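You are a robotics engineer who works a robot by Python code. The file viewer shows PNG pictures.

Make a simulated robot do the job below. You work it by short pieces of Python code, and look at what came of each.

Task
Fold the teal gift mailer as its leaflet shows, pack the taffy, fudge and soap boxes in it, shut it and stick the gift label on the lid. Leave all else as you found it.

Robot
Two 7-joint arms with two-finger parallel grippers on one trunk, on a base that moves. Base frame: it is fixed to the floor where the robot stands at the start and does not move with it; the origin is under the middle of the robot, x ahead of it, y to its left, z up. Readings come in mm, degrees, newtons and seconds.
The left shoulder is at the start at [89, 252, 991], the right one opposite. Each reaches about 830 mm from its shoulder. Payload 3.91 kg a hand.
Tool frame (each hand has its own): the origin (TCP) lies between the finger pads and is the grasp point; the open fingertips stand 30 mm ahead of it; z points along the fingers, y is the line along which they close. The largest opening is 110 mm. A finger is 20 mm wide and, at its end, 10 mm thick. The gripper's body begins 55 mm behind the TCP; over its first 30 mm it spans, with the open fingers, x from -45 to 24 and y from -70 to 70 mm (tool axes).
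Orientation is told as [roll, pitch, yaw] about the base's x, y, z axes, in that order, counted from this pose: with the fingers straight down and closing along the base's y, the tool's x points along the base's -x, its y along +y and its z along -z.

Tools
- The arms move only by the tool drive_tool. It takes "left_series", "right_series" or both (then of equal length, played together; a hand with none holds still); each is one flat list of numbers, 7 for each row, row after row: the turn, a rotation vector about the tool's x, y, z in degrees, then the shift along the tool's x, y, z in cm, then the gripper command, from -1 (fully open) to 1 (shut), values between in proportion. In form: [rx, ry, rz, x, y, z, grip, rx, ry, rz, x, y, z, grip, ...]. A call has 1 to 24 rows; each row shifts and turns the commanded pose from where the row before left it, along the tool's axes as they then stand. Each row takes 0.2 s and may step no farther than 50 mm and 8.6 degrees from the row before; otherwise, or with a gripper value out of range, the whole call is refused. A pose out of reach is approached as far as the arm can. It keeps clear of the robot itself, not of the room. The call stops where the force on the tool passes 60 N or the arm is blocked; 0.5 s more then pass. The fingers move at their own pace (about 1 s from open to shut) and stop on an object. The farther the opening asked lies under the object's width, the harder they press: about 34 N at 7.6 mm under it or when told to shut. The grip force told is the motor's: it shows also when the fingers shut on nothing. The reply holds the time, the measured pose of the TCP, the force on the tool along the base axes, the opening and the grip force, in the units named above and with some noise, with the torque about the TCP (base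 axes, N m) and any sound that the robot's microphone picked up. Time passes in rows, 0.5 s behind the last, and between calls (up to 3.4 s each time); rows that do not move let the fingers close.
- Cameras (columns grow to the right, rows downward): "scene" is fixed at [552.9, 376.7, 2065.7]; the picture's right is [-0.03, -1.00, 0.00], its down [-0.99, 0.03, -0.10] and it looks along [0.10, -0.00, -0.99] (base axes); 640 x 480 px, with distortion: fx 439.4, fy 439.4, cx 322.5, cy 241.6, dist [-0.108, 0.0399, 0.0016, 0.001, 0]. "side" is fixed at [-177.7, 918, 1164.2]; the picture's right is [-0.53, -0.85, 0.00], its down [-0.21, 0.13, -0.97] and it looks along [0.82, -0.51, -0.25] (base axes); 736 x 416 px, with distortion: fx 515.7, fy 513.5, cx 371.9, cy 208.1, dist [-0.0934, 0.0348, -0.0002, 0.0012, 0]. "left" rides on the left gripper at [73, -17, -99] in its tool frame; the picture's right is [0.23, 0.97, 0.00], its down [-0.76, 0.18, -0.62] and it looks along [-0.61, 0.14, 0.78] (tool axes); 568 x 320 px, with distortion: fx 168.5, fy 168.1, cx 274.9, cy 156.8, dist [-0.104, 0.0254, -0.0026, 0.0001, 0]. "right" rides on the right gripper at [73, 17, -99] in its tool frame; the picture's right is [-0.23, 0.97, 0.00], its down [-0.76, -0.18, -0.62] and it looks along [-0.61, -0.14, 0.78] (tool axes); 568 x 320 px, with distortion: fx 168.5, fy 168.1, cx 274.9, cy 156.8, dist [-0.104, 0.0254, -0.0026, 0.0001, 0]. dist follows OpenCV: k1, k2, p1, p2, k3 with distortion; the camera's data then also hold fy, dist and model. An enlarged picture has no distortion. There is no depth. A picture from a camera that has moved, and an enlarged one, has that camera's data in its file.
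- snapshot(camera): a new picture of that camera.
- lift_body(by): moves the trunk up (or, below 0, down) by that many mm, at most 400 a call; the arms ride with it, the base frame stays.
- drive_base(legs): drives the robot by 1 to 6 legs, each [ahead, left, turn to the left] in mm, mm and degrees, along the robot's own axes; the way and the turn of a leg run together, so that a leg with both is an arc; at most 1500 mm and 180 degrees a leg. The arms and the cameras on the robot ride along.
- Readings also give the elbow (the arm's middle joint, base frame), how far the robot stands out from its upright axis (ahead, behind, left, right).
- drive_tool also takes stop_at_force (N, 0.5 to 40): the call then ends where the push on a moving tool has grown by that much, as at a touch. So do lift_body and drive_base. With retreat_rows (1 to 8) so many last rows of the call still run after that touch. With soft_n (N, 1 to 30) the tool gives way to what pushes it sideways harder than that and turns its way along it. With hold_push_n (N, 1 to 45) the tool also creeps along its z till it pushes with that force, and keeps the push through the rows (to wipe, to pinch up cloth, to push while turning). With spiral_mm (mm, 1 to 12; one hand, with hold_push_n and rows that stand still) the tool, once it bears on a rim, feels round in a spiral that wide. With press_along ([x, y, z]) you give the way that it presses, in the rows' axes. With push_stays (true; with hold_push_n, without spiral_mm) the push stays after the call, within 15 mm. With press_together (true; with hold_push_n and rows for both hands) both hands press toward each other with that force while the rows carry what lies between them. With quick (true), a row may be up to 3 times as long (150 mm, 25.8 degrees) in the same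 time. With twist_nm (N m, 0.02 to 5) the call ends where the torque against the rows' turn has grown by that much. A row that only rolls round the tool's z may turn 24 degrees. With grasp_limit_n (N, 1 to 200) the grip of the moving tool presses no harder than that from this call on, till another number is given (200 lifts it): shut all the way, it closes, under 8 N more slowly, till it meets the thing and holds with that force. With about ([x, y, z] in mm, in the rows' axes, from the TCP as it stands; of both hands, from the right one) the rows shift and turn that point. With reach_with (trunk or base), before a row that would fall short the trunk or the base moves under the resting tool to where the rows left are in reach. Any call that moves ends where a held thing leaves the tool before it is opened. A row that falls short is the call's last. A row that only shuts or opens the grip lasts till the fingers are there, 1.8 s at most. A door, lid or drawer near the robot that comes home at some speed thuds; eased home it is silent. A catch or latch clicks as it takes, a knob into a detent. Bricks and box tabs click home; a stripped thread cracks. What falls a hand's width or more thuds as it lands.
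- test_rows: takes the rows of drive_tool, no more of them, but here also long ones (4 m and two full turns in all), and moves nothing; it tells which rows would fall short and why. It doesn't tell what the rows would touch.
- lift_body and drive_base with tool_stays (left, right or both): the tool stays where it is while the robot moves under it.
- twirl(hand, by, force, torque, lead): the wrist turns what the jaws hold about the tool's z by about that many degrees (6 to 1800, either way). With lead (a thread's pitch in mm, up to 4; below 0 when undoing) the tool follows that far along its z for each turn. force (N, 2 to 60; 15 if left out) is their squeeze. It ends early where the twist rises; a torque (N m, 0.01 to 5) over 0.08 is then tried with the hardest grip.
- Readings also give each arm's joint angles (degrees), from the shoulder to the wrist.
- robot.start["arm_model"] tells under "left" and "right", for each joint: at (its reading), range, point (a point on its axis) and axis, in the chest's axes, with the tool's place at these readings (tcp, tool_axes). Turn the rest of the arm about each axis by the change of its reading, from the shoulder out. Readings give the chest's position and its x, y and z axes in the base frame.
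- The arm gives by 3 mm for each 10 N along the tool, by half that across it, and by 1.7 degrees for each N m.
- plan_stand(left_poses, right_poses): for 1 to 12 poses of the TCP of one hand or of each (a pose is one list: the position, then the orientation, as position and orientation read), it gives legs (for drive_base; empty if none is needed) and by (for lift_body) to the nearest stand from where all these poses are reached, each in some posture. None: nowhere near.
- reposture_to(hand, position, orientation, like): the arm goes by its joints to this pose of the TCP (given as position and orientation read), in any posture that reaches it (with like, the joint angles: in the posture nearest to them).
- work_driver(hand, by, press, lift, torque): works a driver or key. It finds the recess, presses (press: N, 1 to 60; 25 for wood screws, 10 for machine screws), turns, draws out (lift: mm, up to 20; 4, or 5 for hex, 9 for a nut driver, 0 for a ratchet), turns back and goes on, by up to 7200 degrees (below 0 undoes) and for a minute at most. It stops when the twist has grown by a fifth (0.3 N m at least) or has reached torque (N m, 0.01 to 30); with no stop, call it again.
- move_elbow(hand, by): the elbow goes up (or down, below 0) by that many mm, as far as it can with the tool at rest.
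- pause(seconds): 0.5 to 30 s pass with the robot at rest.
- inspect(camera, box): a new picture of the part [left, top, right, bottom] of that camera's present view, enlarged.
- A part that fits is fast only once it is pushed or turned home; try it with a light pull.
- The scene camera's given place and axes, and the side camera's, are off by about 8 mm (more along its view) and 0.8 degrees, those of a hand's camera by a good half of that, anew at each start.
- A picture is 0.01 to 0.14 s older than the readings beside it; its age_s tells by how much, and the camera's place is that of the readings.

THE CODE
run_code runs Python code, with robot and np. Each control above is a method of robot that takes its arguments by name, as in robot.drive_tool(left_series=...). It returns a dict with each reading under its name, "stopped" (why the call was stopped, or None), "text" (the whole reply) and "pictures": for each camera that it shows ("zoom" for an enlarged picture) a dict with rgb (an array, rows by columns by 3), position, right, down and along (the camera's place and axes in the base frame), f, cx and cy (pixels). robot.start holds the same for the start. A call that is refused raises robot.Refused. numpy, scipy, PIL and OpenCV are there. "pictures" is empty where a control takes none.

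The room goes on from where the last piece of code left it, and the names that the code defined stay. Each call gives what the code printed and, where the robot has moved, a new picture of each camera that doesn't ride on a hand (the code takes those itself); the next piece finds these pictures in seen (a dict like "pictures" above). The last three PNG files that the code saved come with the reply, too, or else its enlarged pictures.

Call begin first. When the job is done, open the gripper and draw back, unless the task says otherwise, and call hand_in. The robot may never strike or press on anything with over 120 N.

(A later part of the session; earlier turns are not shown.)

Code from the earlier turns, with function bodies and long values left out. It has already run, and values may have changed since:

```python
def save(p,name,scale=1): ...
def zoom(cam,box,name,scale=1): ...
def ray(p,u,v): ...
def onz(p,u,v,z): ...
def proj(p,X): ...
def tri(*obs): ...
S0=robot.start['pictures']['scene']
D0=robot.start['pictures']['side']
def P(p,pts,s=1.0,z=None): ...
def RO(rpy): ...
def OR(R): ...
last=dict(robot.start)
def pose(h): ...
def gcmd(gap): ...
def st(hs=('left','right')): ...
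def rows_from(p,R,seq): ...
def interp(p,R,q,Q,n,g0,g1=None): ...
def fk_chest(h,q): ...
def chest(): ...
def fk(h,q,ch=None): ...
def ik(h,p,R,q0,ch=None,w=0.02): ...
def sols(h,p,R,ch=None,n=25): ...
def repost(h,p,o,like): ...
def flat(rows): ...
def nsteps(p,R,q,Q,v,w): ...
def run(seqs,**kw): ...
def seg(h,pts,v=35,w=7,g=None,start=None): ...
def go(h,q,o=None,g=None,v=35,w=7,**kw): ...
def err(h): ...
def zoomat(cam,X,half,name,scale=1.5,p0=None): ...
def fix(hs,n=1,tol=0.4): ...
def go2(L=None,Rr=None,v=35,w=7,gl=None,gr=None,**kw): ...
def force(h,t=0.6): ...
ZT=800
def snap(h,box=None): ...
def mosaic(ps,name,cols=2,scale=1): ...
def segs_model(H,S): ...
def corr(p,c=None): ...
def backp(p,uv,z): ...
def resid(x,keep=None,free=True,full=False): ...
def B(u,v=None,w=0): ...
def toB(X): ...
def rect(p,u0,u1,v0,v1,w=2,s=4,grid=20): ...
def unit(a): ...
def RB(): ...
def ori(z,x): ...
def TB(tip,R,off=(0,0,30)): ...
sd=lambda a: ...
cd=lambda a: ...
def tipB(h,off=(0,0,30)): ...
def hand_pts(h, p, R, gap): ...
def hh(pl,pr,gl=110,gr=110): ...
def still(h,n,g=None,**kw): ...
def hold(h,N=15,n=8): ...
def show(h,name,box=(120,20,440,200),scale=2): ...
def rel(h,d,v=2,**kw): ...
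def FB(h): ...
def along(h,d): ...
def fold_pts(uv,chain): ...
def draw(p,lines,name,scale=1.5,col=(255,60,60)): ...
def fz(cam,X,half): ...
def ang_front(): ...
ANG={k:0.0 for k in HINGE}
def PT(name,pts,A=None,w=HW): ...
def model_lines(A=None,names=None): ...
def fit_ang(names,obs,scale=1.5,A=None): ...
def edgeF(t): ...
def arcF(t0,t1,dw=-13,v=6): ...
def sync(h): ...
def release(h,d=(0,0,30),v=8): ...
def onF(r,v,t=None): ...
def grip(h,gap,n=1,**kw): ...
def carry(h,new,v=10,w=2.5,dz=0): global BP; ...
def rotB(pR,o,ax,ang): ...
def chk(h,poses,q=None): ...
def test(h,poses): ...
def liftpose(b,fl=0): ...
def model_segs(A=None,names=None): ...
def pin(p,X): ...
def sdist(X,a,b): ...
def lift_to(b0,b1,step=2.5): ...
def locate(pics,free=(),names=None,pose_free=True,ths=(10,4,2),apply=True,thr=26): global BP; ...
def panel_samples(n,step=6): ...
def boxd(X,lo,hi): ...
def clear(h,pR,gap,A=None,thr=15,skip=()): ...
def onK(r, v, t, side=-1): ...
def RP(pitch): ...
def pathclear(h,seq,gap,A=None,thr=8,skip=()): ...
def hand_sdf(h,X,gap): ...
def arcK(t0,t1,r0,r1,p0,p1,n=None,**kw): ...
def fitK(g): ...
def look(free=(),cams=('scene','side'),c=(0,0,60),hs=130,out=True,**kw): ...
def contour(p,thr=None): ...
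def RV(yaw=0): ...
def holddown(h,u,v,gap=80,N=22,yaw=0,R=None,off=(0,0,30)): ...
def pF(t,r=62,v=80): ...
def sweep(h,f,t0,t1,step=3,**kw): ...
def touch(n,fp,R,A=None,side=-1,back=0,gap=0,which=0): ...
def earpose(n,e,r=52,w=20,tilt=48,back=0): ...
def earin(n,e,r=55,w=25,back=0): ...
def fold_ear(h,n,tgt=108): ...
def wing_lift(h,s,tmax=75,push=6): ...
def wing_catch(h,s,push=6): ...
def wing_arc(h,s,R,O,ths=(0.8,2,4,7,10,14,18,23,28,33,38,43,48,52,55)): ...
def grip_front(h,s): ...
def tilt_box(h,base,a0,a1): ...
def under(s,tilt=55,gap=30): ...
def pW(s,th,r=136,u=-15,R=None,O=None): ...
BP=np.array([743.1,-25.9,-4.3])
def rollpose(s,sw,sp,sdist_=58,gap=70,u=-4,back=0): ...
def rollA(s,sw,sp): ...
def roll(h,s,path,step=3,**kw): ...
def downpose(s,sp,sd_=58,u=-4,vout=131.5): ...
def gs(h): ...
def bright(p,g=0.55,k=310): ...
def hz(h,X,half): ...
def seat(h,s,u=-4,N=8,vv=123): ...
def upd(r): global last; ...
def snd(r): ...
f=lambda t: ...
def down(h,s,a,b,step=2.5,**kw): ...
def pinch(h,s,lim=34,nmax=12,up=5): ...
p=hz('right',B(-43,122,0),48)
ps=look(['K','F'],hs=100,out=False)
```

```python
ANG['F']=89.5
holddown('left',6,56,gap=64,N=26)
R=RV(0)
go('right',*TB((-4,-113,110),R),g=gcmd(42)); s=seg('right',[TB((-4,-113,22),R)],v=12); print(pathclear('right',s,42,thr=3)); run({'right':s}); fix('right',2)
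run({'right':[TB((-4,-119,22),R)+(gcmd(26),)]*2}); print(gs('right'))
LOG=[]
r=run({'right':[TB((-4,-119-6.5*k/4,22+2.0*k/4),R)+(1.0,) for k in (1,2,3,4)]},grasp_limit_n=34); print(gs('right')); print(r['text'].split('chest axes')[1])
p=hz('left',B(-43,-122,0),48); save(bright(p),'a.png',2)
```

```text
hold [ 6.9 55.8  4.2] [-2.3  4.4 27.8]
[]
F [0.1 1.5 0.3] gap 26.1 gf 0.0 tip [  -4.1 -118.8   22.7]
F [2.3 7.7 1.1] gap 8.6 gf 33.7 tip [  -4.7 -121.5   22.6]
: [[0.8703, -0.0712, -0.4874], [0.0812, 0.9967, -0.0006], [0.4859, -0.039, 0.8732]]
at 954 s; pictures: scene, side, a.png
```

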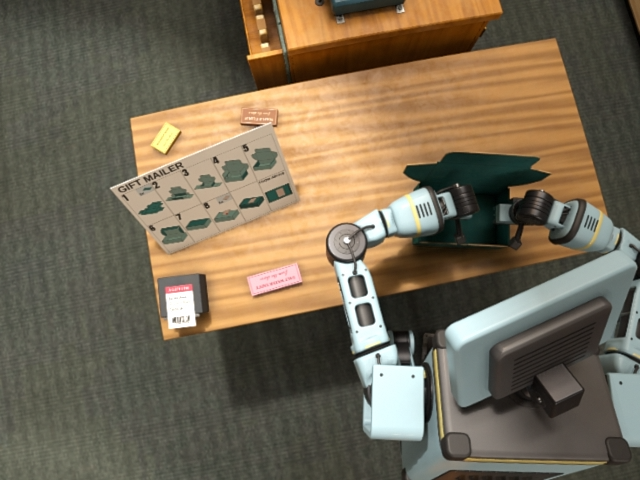

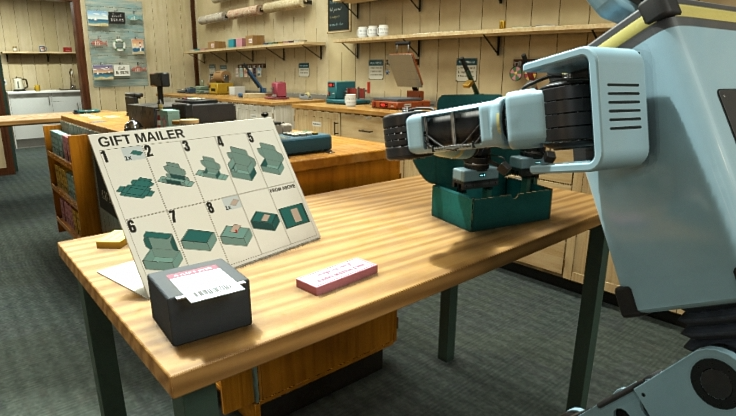

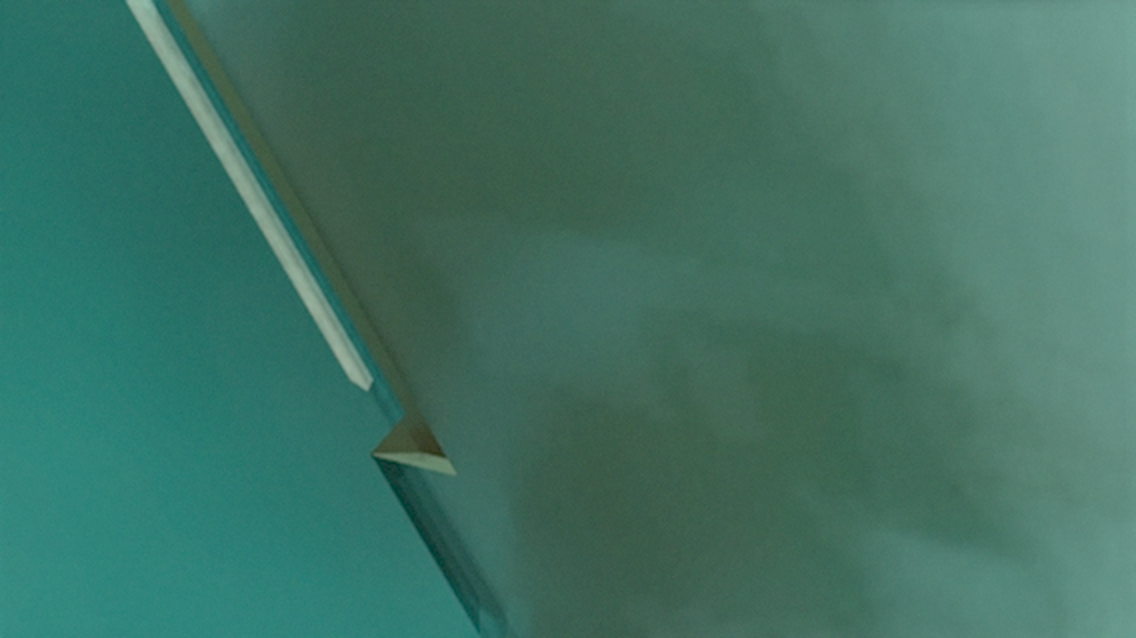

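```python
q=corr(p); X0=B(-26,-119,2.7); print(2*(proj(q,[X0+[0,0,1],X0+RB()@[0,-1,0],X0+RB()@[1,0,0]])-proj(q,[X0])))
vw=tipB('right')[1]; print('wall centre',vw)
rel('right',(0,1.5,0)); force('right',8)
grip('right',16,n=2); grip('right',28,n=2); sync('right')
pa=hz('left',B(-40,-122,0),48)
rel('right',(0,0,85),v=15)
ps=look(['K'],hs=100,out=False)
R=RV(0); O=(0,-10,30); vv=-(abs(vw)-1.5) if False else -122.5
go('right',*TB((-4,vv,112),R,O),g=1.0); go('right',*TB((-4,vv,88),R,O),v=8); fix('right',2); print(tipB('right',O))
for i in range(22):
    rel('right',(0,0,-1.2)); F=FB('right'); print(np.round(tipB('right',O)[1:],1),round(F[2],1),end=' | ')
    if F[2]>24: break
pb=hz('left',B(-40,-122,0),48)
mosaic([bright(pa),bright(pb)],'a.png',2,1.5)
save(bright(hz('right',B(-60,-124,80),48)),'b.png',2)
```

```text
[[-18.5   1. ]
 [-18.2  -4.3]
 [ 10.8  18.3]]
wall centre -121.51991069692079
locate d [2.27, -0.02, -0.14, 0.34] n [490, 472] med [0.43, 0.6]
[747.9 -28.4  -4. ] {'K': np.float64(87.8)}
[  -3.6 -121.3   87.1]
[-121.2   87.4] 0.0 | [-120.8   84.6] -0.9 | [-119.9   84.1] 0.1 | [-120.6   82.5] 1.0 | [-120.5   82.3] 2.8 | [-120.5   81.9] 6.4 | [-120.2   82.4] 7.4 | [-120.2   82.3] 9.2 | [-120.1   82.2] 12.6 | [-120.2   82. ] 13.3 | [-120.3   81.9] 17.4 | [-120.4   81.8] 20.0 | [-120.4   81.7] 20.8 | [-118.6   71. ] 2.5 | [-118.9   69.9] 2.2 | [-119.1   68.6] 2.1 | [-119.    67.8] 3.3 | [-118.2   67.1] 3.3 | [-118.4   66.8] 4.0 | [-118.8   65.3] 5.7 | [-118.5   63.9] 3.9 | [-119.3   63.4] 4.8 |
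at 978 s; pictures: scene, side, a.png, b.png
```

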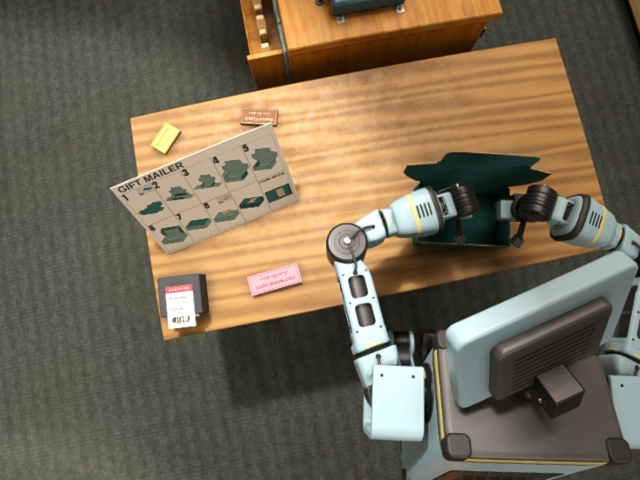

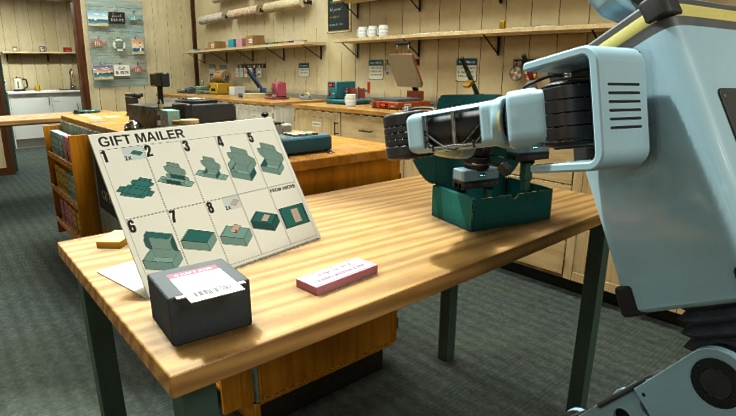

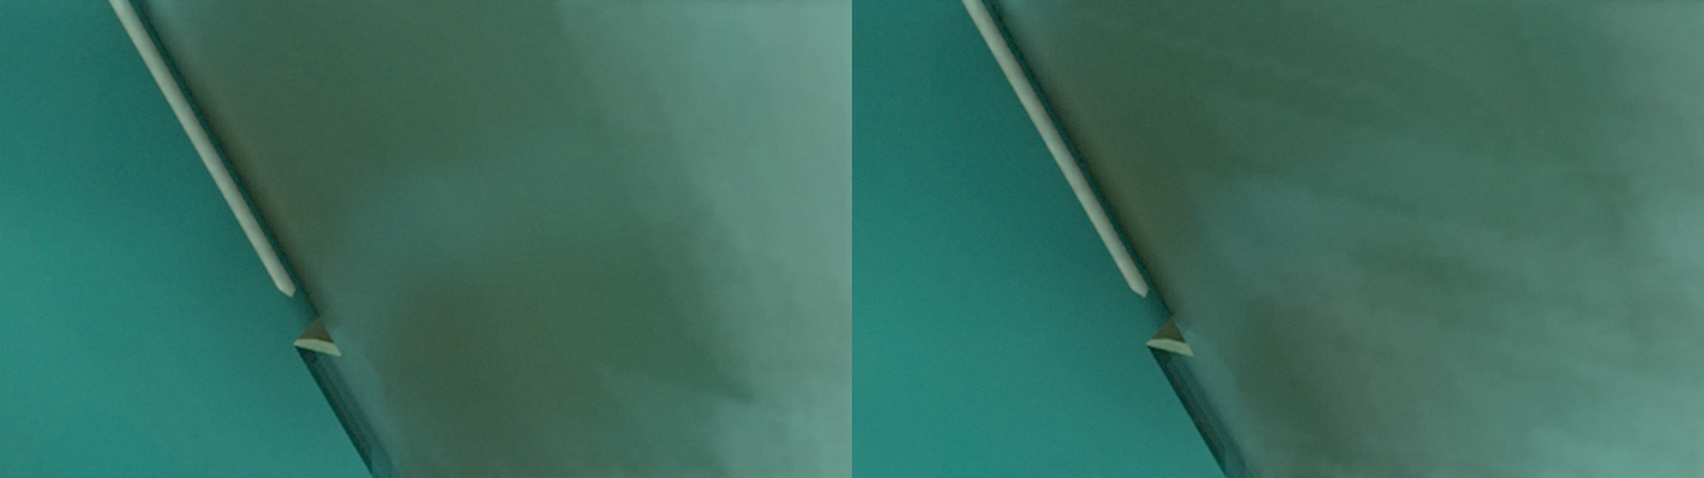

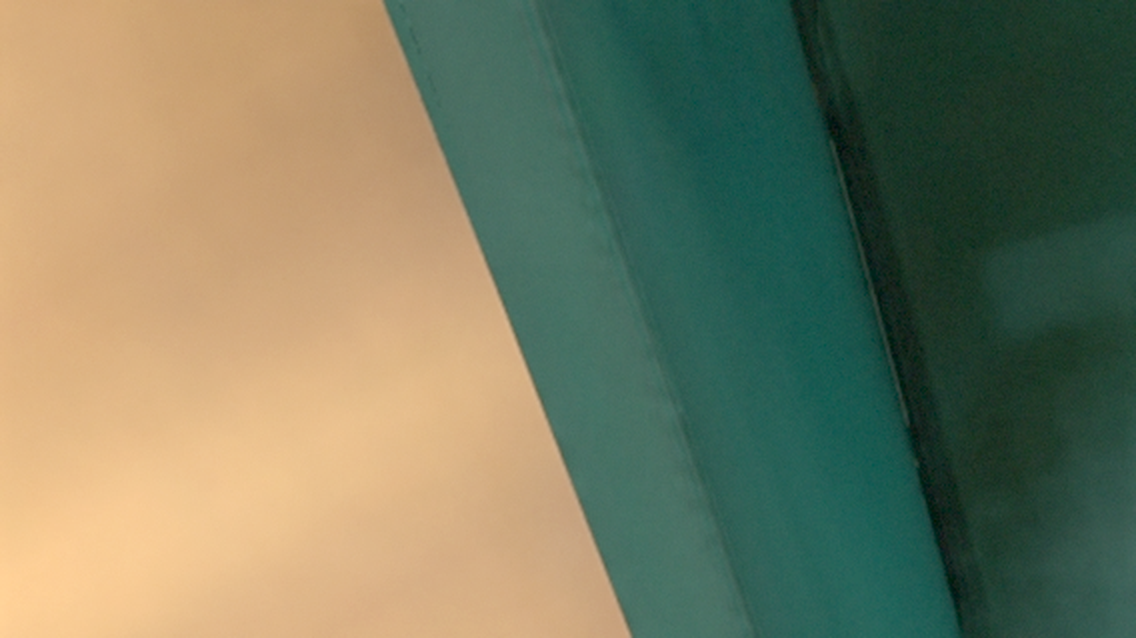

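```python
sync('right'); rel('right',(0,6,0),v=3); rel('right',(0,0,70),v=15); go('right',*TB((-40,-210,150),RV(0)))
release('left',(0,0,25)); rel('left',(-5,0,110),v=20); go('left',*TB((-100,300,160),RV(0)))
ANG.update(rollA(-1,90,180))
p0=fz('scene',B(0,0,30),62)
for i in range(3): upd(robot.pause(seconds=30))
p1=fz('scene',B(0,0,30),62); mosaic([bright(p0),bright(p1)],'a.png',2,1.3)
ps=look(['K','F'],hs=100,out=False); _=draw(bright(ps[0]),model_lines(),'b.png',1.5)
```

```text
locate d [-2.89, 2.66, 0.29, -0.51, 2.16] n [488, 449] med [0.45, 0.57]
[745.  -25.8  -3.7] {'K': np.float64(87.2), 'F': np.float64(91.7)}
at 1077 s; pictures: scene, side, a.png, b.png
```

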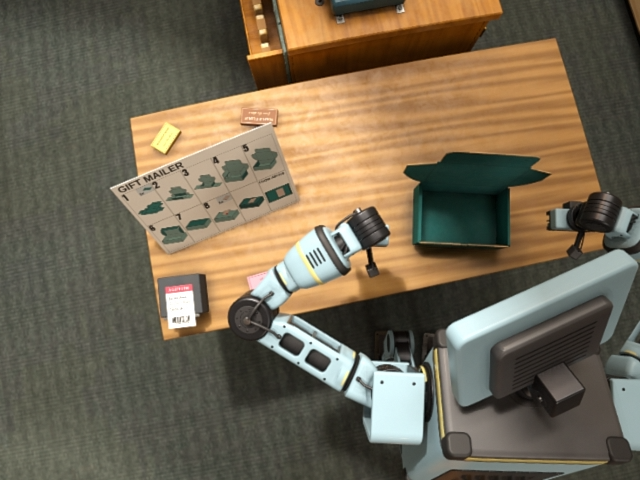

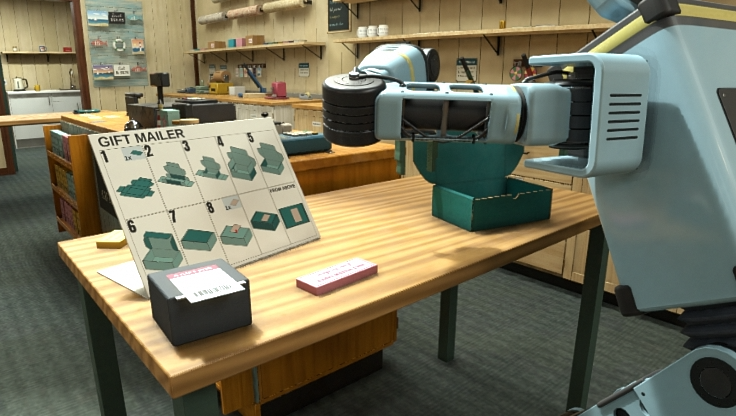

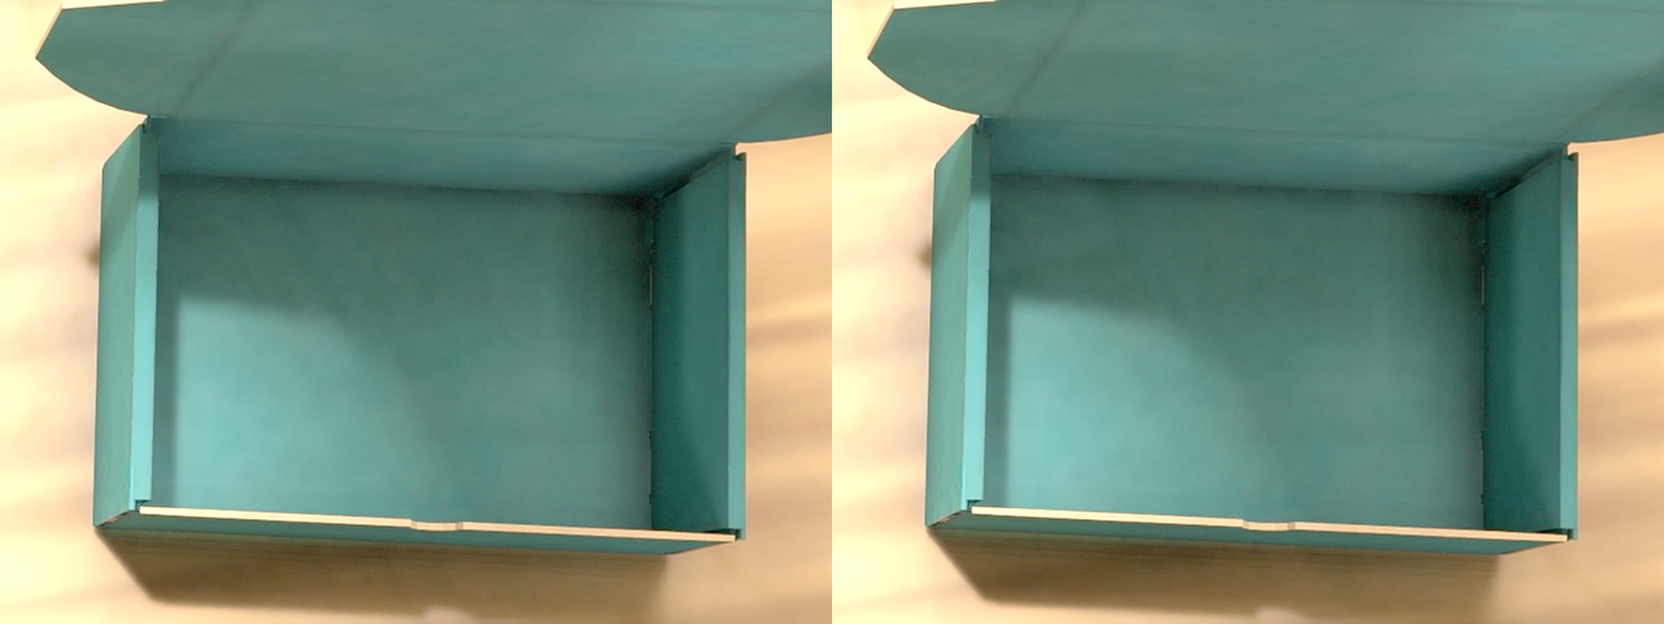

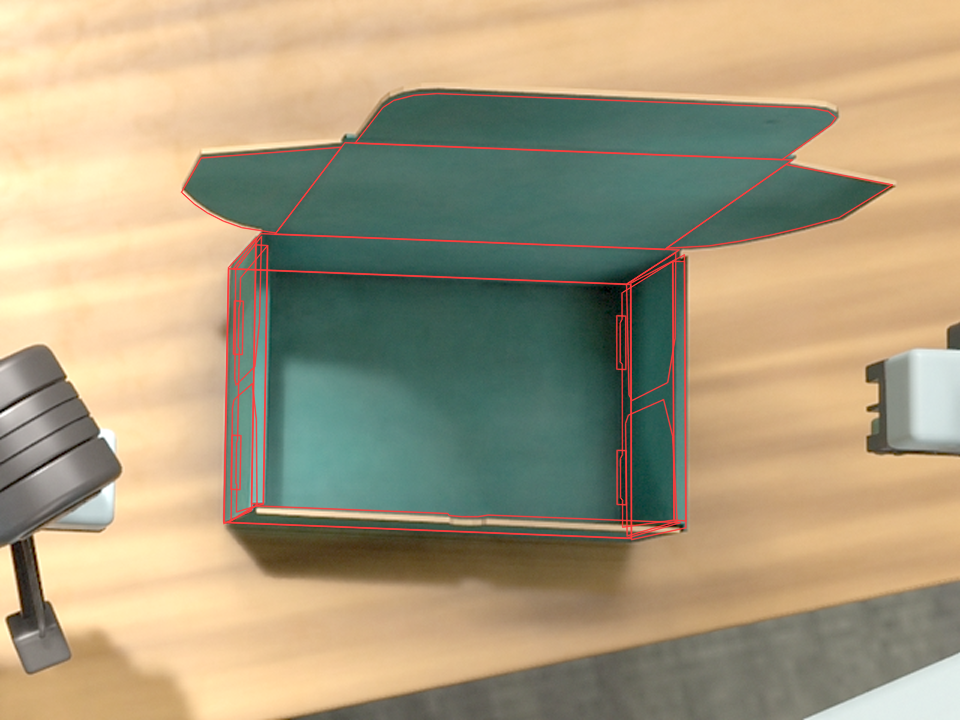

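```python
ANG['F']=90
go('right',*TB((0,-40,120),RV(0)),g=gcmd(80)); pL=hz('right',B(0,122,0),80); save(bright(pL),'a.png',1.5)
go('right',*TB((-40,-210,150),RV(0)))
gs_=[snap('scene',b) for b in ([235,255,315,305],[225,90,295,140],[135,115,200,160])]
gd_=[snap('side',b) for b in ([280,245,400,305],[70,205,190,265])]
mosaic(gs_,'b.png',2); mosaic(gd_,'c.png',1)
```

```text
at 1081 s; pictures: scene, side, a.png, b.png, c.png
```

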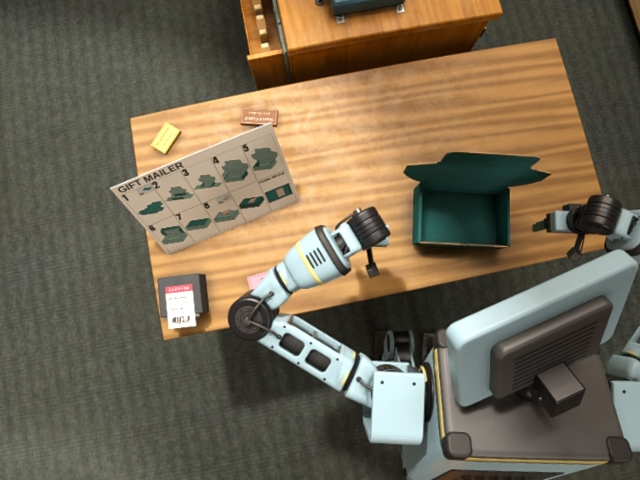

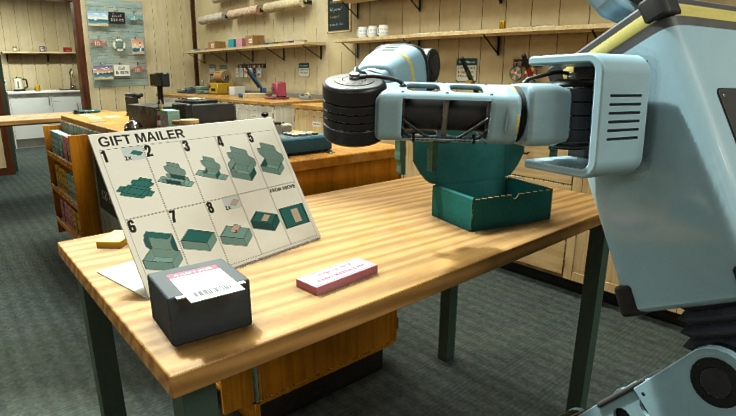

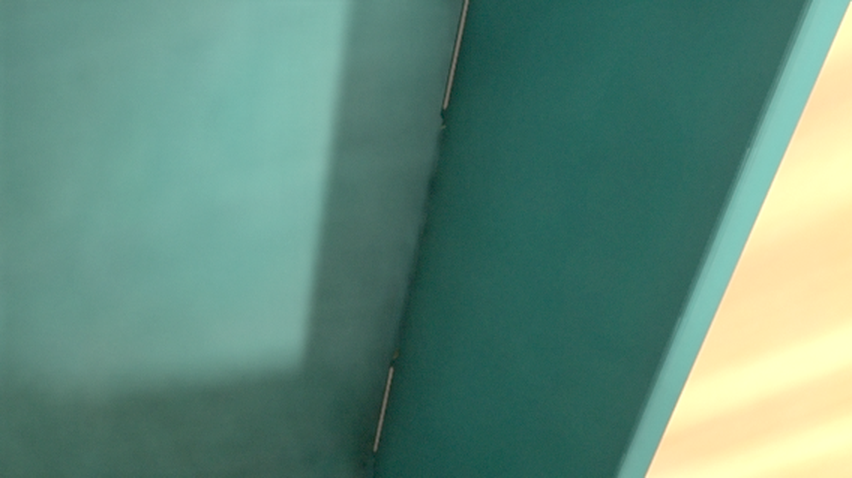

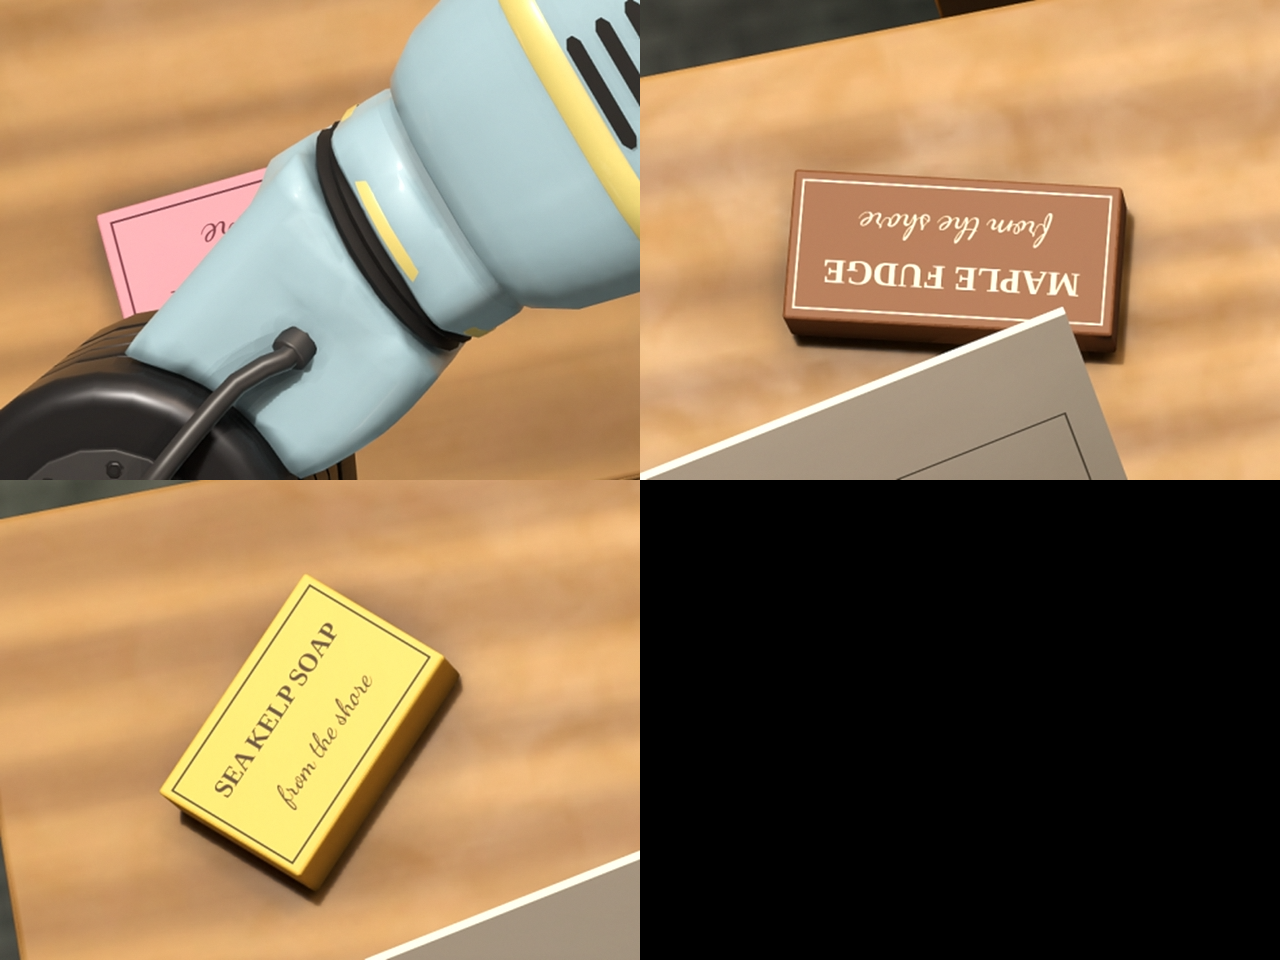

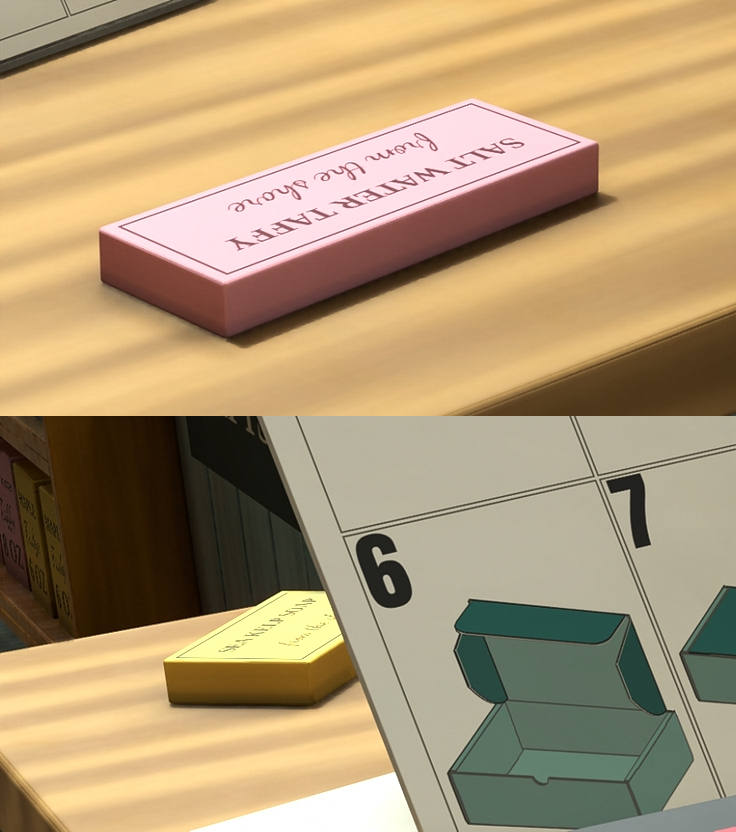

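```python
def height(p,top,bot):
    q=corr(p); b=onz(q,*bot,ZT); o,d=ray(q,*top); t=((b-o)[:2]@d[:2])/(d[:2]@d[:2]); return b,(o+t*d)[2]-ZT
print('taffy',height(gd_[0],(225,283),(227,338)),height(gd_[0],(598,142),(598,193)),height(gd_[0],(100,229),(102,282)))
print('soap',height(gd_[1],(164,659-416),(169,704-416)),height(gd_[1],(306,661-416),(311,706-416)), height(gs_[2],(301,878-480),(317,891-480)))
print('fudge',height(gs_[1],(783-640,318),(792-640,334)),height(gs_[1],(1112-640,336),(1117-640,353)))
def rectfit(p,px,z):
    X=np.array([onz(corr(p),u,v,z) for u,v in px])[:,:2]; e1=(X[1]-X[0]+X[2]-X[3])/2; e2=(X[3]-X[0]+X[2]-X[1])/2
    return X.mean(0),round(np.linalg.norm(e1),1),round(np.linalg.norm(e2),1),round(np.degrees(np.arctan2(e1[1],e1[0])),1),round(np.degrees(np.arctan2(e2[1],e2[0])),1)
print('taffy',rectfit(gd_[0],[(225,283),(598,142),(473,98),(100,229)],820))
print('fudge',rectfit(gs_[1],[(143,318),(472,336),(481,187),(155,169)],825))
print('soap',rectfit(gs_[2],[(159,314),(305,94),(447,175),(301,398)],823))
lf_s=snap('scene',[100,110,310,270]); lf_d=snap('side',[80,110,330,290])
LEAF={}
for k,a,b in (('TL',(41,236),(99,57)),('TR',(521,47),(525,24)),('BR',(607,279),(635,294))):
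    LEAF[k],e=tri((corr(lf_s),*a),(corr(lf_d),*b)); print(k,LEAF[k],e)
LEAF['BL']=LEAF['TL']+LEAF['BR']-LEAF['TR']; print(LEAF['BL'],onz(corr(lf_s),222,434,ZT+3))
print('foot back-left corner',onz(corr(lf_d),121,373,ZT+2))
S0['cam']='scene'; D0['cam']='side'
print('table',[onz(corr(S0),u,v,ZT) for u,v in [(163,339),(131,118),(556,39),(615,246)]])
print('floor',[onz(corr(S0),u,v,0) for u,v in [(0,0),(0,240),(0,479),(257,88),(470,50)]])
save(snap('scene',[0,0,330,250]),'a.png',1.5)
```

```text
taffy (array([534.5, 573.9, 800. ]), np.float64(16.29274104494766)) (array([571. , 430.7, 800. ]), np.float64(16.69031750685781)) (array([586.9, 588.1, 800. ]), np.float64(16.270486057843414))
soap (array([988.6, 881.1, 800. ]), np.float64(17.16753395754131)) (array([960.1, 837.3, 800. ]), np.float64(17.184181276210552)) (array([962.2, 834.2, 800. ]), np.float64(13.89355598964562))
fudge (array([1048.1,  606.4,  800. ]), np.float64(14.662804115449944)) (array([1038.8,  497.5,  800. ]), np.float64(15.44696351368998))
taffy (array([571.4, 513.4]), np.float64(147.4), np.float64(53.8), np.float64(-75.4), np.float64(14.8))
fudge (array([1064.9,  548.7]), np.float64(108.2), np.float64(51.0), np.float64(-94.7), np.float64(-4.4))
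soap (array([1008.8,  830.9]), np.float64(84.2), np.float64(53.1), np.float64(-32.4), np.float64(-121.8))
TL [ 802.2  875.7 1064.3] [0.3, 0.3]
TR [ 950.5  485.6 1062.1] [1.5, 1.5]
BR [808.5 433.  801.3] [0.8, 0.8]
[660.2 823.1 803.4] [660.1 819.7 803. ]
foot back-left corner [835.9 890.6 802. ]
table [array([415.9, 837.6, 800. ]), array([1086.2,  950.8,  800. ]), array([1325.1, -397.6,  800. ]), array([ 653.1, -516.8,  800. ])]
floor [array([2136.5, 2086.3,    0. ]), array([ 820.7, 1977.9,    0. ]), array([-329.3, 1938.5,    0. ]), array([1551.7,  674.7,    0. ]), array([1742. , -415.1,    0. ])]
at 1081 s; pictures: a.png
```

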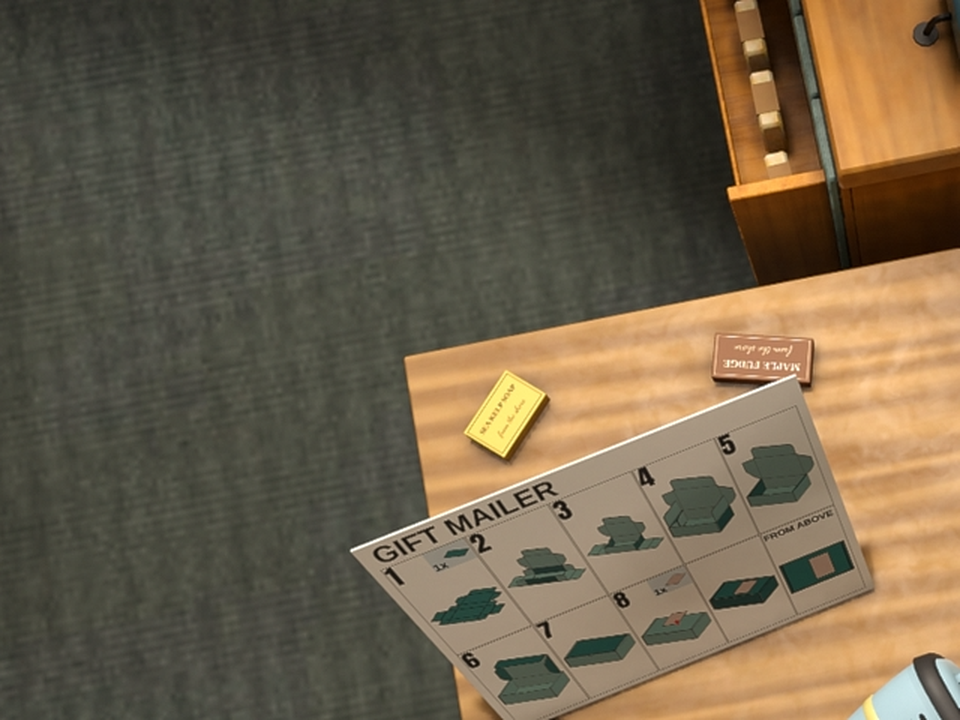

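```python
GOOD={'taffy':dict(c=rectfit(gd_[0],[(225,283),(598,142),(473,98),(100,229)],816.5)[0],L=148,W=54,a=-75.3),
      'fudge':dict(c=rectfit(gs_[1],[(143,318),(472,336),(481,187),(155,169)],816.5)[0],L=109,W=51.3,a=-94.6),
      'soap':dict(c=rectfit(gs_[2],[(159,314),(305,94),(447,175),(301,398)],816.5)[0],L=84.7,W=53.5,a=-32.1)}
print(GOOD)
def good_lines(g,z0=ZT):
    e=np.array([cd(g['a']),sd(g['a'])]);n=np.array([-e[1],e[0]]); C=[g['c']+a*g['L']/2*e+b*g['W']/2*n for a,b in((1,1),(1,-1),(-1,-1),(-1,1),(1,1))]
    return [[toB(np.r_[c,z0+16.5]) for c in C]]
g=GOOD['taffy']
go('left',[g['c'][0],g['c'][1],920],[0,0,g['a']],g=gcmd(84)); fix('left'); st(['left']); print(last['left_elbow'])
p=snap('left',[120,20,440,200]); _=draw(p,good_lines(g),'a.png',2)
```

```text
{'taffy': {'c': array([579.1, 509.3]), 'L': 148, 'W': 54, 'a': -75.3}, 'fudge': {'c': array([1068.4,  549.9]), 'L': 109, 'W': 51.3, 'a': -94.6}, 'soap': {'c': array([1011.2,  833.3]), 'L': 84.7, 'W': 53.5, 'a': -32.1}}
left p [579.9 508.1 918.5] o [ -0.1   0.2 -75. ] F [ 1.  -0.7  0.5] gap 84.2 gf 0.1 J [110 109 -83 120  92 -87 -59]
[277.6, 564.4, 1125.5]
at 1084 s; pictures: scene, side, a.png
```

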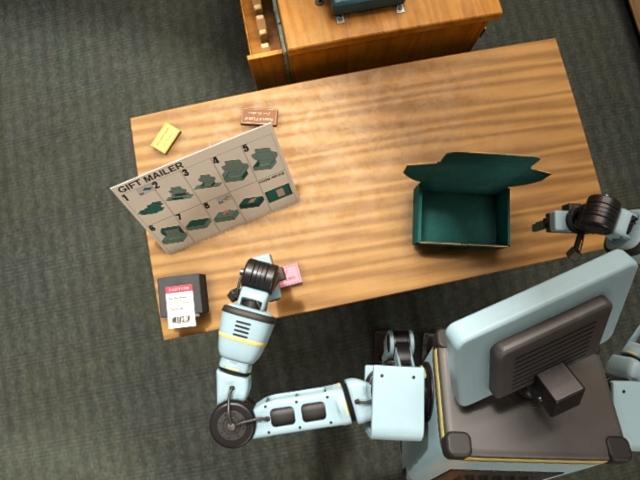

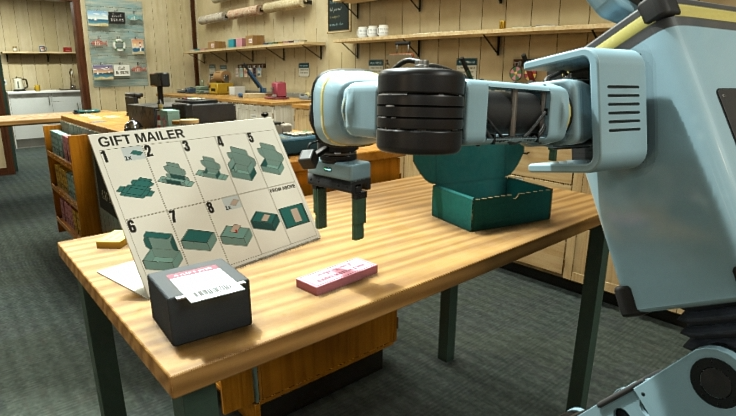

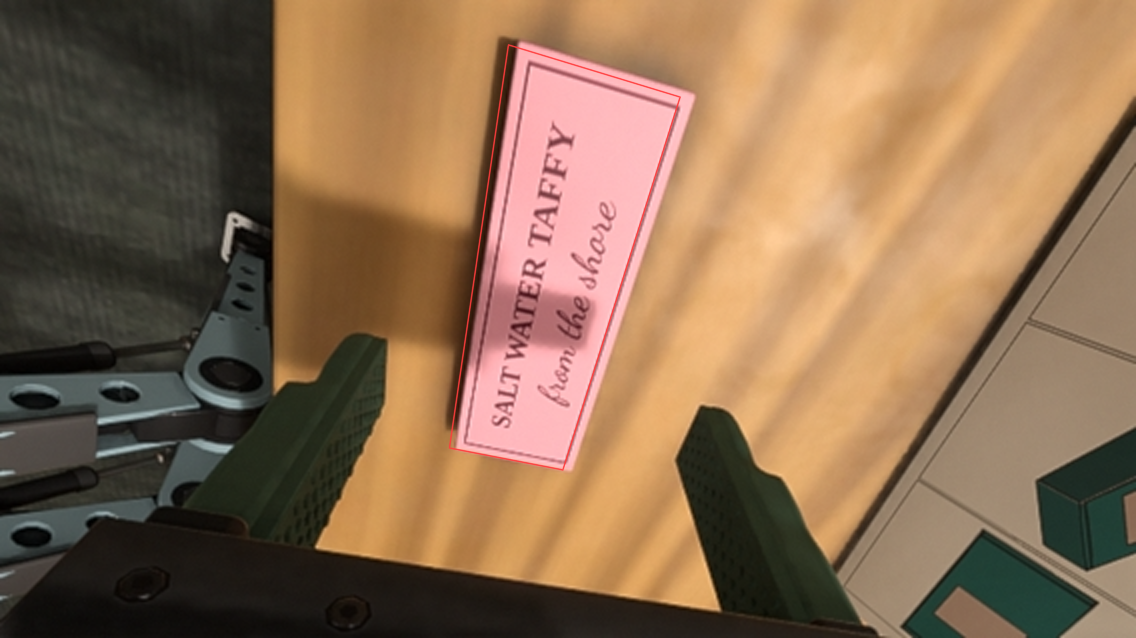

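```python
def px2(px,s=2): return [((u+.5)/s-.5,(v+.5)/s-.5) for u,v in px]
rf=rectfit(p,px2([(518,41),(456,447),(573,470),(695,94)]),816.5); print(rf); g['c']=rf[0]
def pick(h,g,yaw,zup=1000):
    go(h,[g['c'][0],g['c'][1],860],[0,0,yaw],g=gcmd(g['W']+26),v=20); fix(h)
    go(h,[g['c'][0],g['c'][1],832.5],v=6,stop_at_force=6); fix(h)
    grip(h,0,n=2,grasp_limit_n=18); print(gs(h))
    go(h,[g['c'][0],g['c'][1],860],v=8); go(h,[g['c'][0],g['c'][1],zup],v=25); print(force(h),gs(h))
pick('left',g,-75.3,960)
def place(h,g,u,v,w0,yaw):
    R=RV(yaw); s=seg(h,[TB((u-25,v,135),R),TB((u,v,100),R)],v=25); bad=pathclear(h,s,g['W'],thr=5); assert not bad,bad
    run({h:s}); fix(h); s=seg(h,[TB((u,v,w0+12),R)],v=15); bad=pathclear(h,s,g['W']+14,thr=4); assert not bad,bad
    run({h:s}); fix(h); go(h,*TB((u,v,w0-2),R),v=1.5,stop_at_force=3); print(gs(h))
    grip(h,g['W']+14,n=2); sync(h); go(h,*TB((u,v,110),R),v=15); go(h,*TB((u-30,v,140),R))
ps=look([],hs=100,out=False)
place('left',g,8,0,2.7,-90)
go('left',*TB((-100,300,170),RV(0)))
_=draw(bright(fz('scene',B(0,0,30),62)),[],'a.png',1.5)
```

```text
(array([582.4, 511.5]), np.float64(148.6), np.float64(55.7), np.float64(-75.1), np.float64(14.7))
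F [ 0.1 -0.2 -0.1] gap 55.8 gf 15.2 tip [-198.   524.9    3. ]
[ 0.  -0.5 -0.9] F [ 0.  -0.5 -0.9] gap 55.8 gf 16.5 tip [-198.5  526.   130.1]
locate d [0.37, 0.01, 0.15] n [470, 394] med [0.6, 0.72]
[745.4 -25.8  -3.5] {}
NOTE {'stopped in row 10 (left hand)': "the force on the tool changed by as much as was asked; the commanded pose now lies on the row's line, as far along as the tool got"}
STOPPED: stopped in row 10 (left hand): the force on the tool changed by as much as was asked; the commanded pose now lies on the row's line, as far along as the tool got
F [ 0.6 -0.3  0.7] gap 55.8 gf 15.7 tip [7.8 0.8 5.1]
at 1110 s; pictures: scene, side, a.png
```

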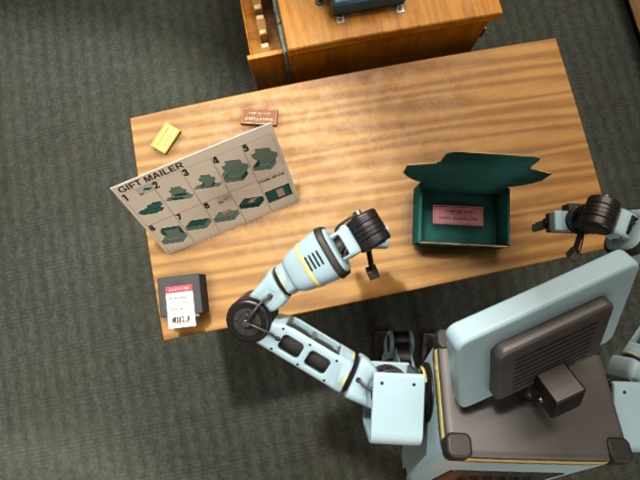

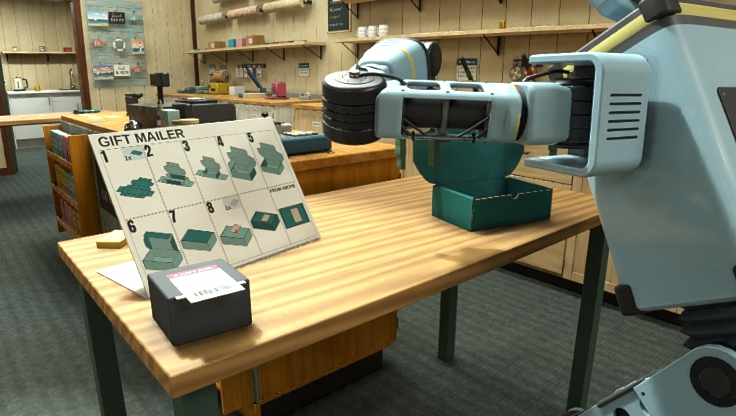

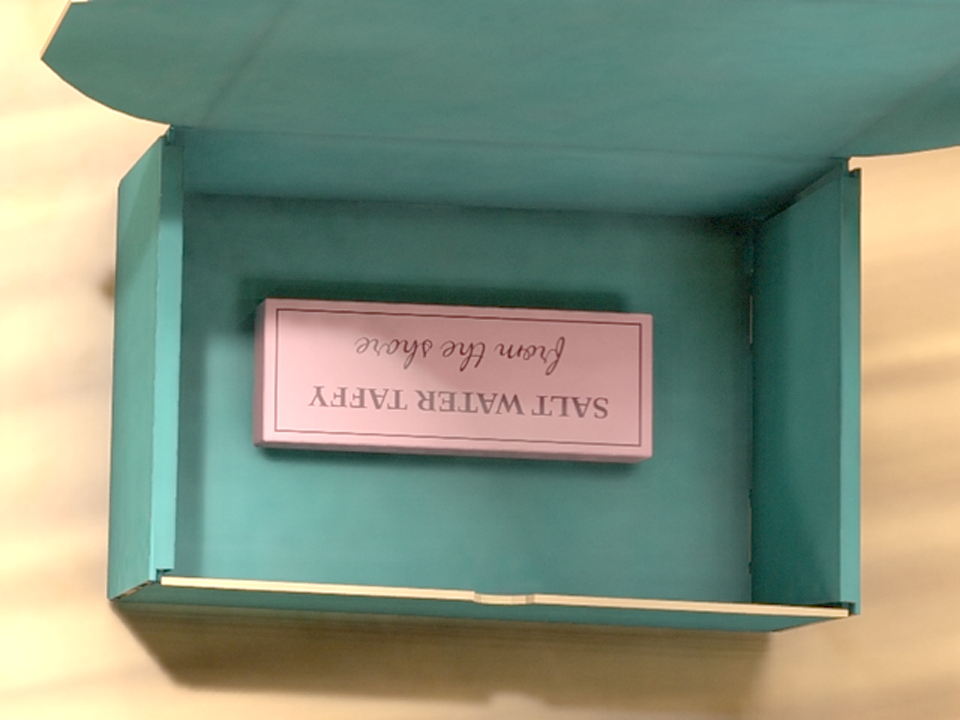

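```python
print('counter NR',tri((corr(S0),502,13),(corr(D0),405,146)))
for z in (850,900,950,1000): print(z,onz(corr(S0),248,57,z),onz(corr(S0),284,48,z))
go('left',[560,330,1150],[-65,0,20],g=-1); st(['left'])
p1=snap('left'); save(p1,'a.png',2)
go('left',[520,330,1150],[-65,0,60]); st(['left'])
p2=snap('left'); save(p2,'b.png',2)
```

```text
counter NR (array([1346.8, -178. ,  902. ]), [1.5, 1.5])
850 [1243.5  578.4  850. ] [1269.   470.2  850. ]
900 [1215.3  570.   900. ] [1239.8  466.2  900. ]
950 [1187.1  561.6  950. ] [1210.5  462.3  950. ]
1000 [1158.9  553.2 1000. ] [1181.3  458.3 1000. ]
left p [ 561.1  325.  1152.9] o [-64.8  -0.1  20.2] F [-0.4 -1.6  0.1] gap 109.9 gf 0.1 J [131 116 -72 130 152 -69  42]
NOTE {'left hand out of reach, approached as far as the arm can': 'row 5 (row 5: joint 4 at its end (1 is at the shoulder); short by 7.0 mm and 7.0 degrees)'}
left p [ 535.5  328.6 1154.1] o [-64.7   0.   46.3] F [ 0.1 -0.2  0.3] gap 109.9 gf 0.1 J [128 133 -63 144 142 -55  63]
at 1114 s; pictures: scene, side, a.png, b.png
```

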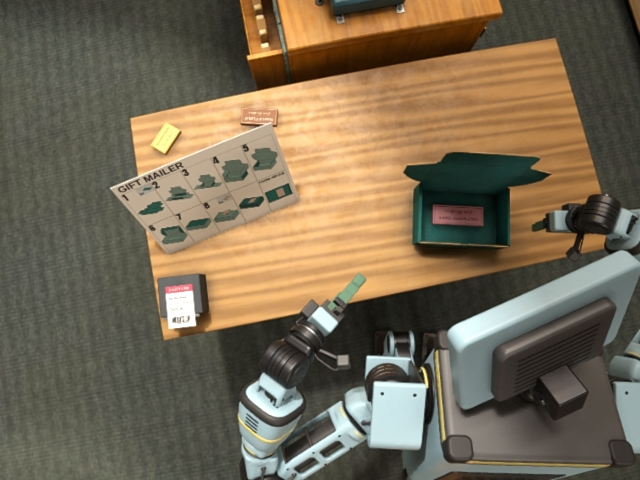

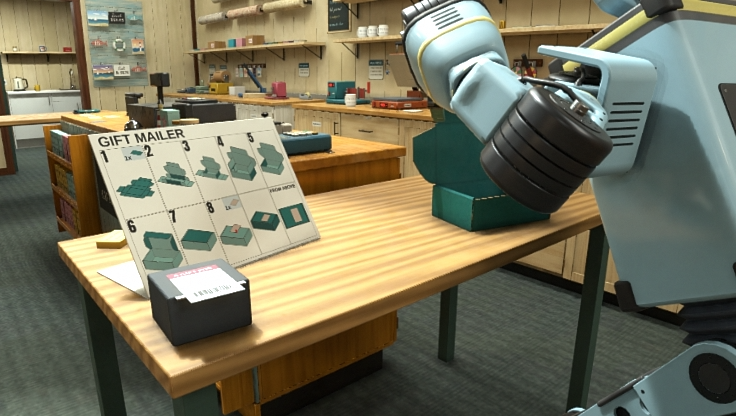

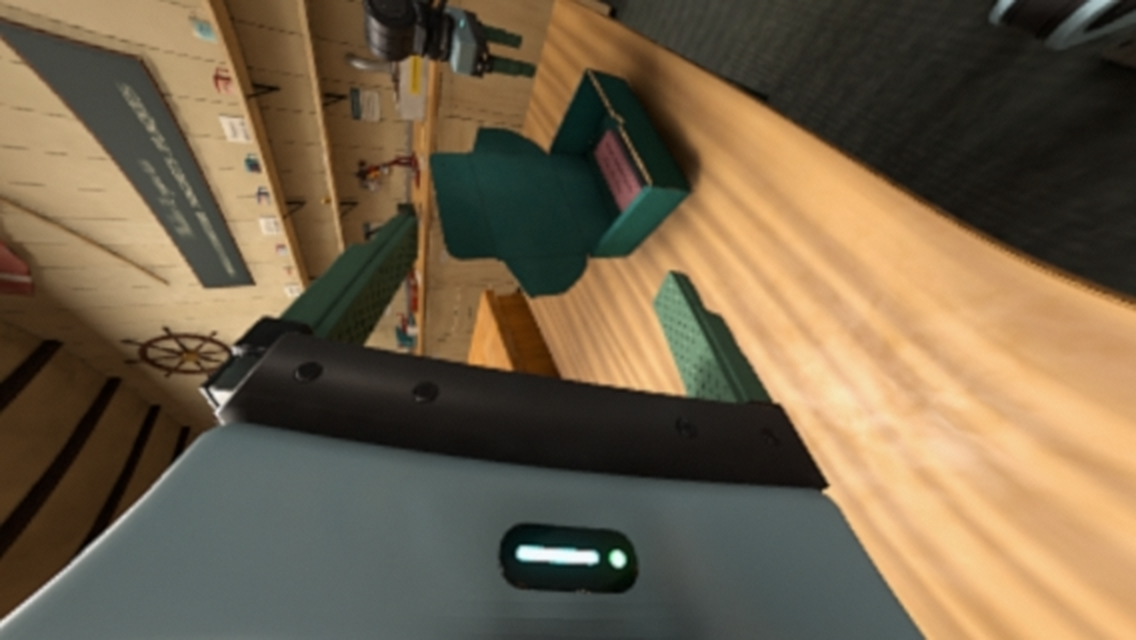

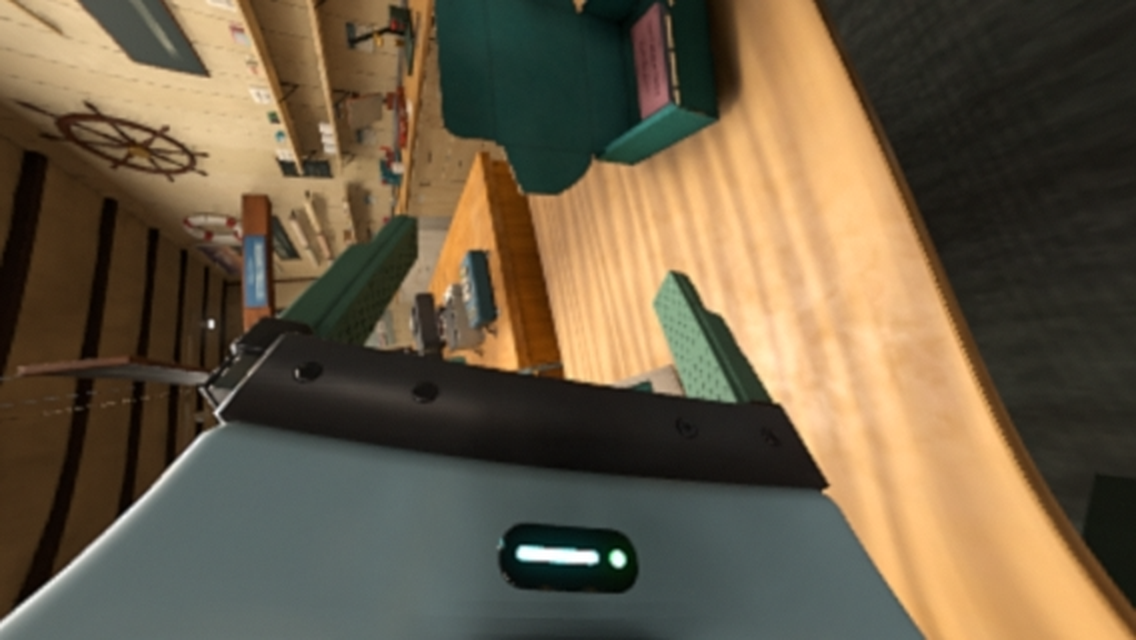

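```python
go('left',[600,330,1130],[-30,0,20]); go('left',[640,280,1130],[0,0,40]); sync('left'); go('left',[640,280,1130],[0,0,80]); st(['left'])
p1=snap('left'); save(p1,'a.png',2)
go('left',[640,280,1150],[0,-30,95]); st(['left'])
p2=snap('left'); save(p2,'b.png',2)
```

```text
left p [ 640.4  281.3 1128.8] o [ 0.1 -0.1 80.4] F [0.2 0.3 0.2] gap 109.9 gf 0.1 J [ 147   66  -82  119  118 -113  144]
NOTE {'left hand out of reach, approached as far as the arm can': 'row 4 (row 4: joint 1, 6 at its end (1 is at the shoulder); short by 4.0 mm and 5.0 degrees)'}
left p [ 638.7  280.1 1143.1] o [  1.  -19.5  89.6] F [ 0.1 -0.1  1.2] gap 109.9 gf 0.0 J [ 169   55 -110  119  117 -115  153]
at 1121 s; pictures: scene, side, a.png, b.png
```

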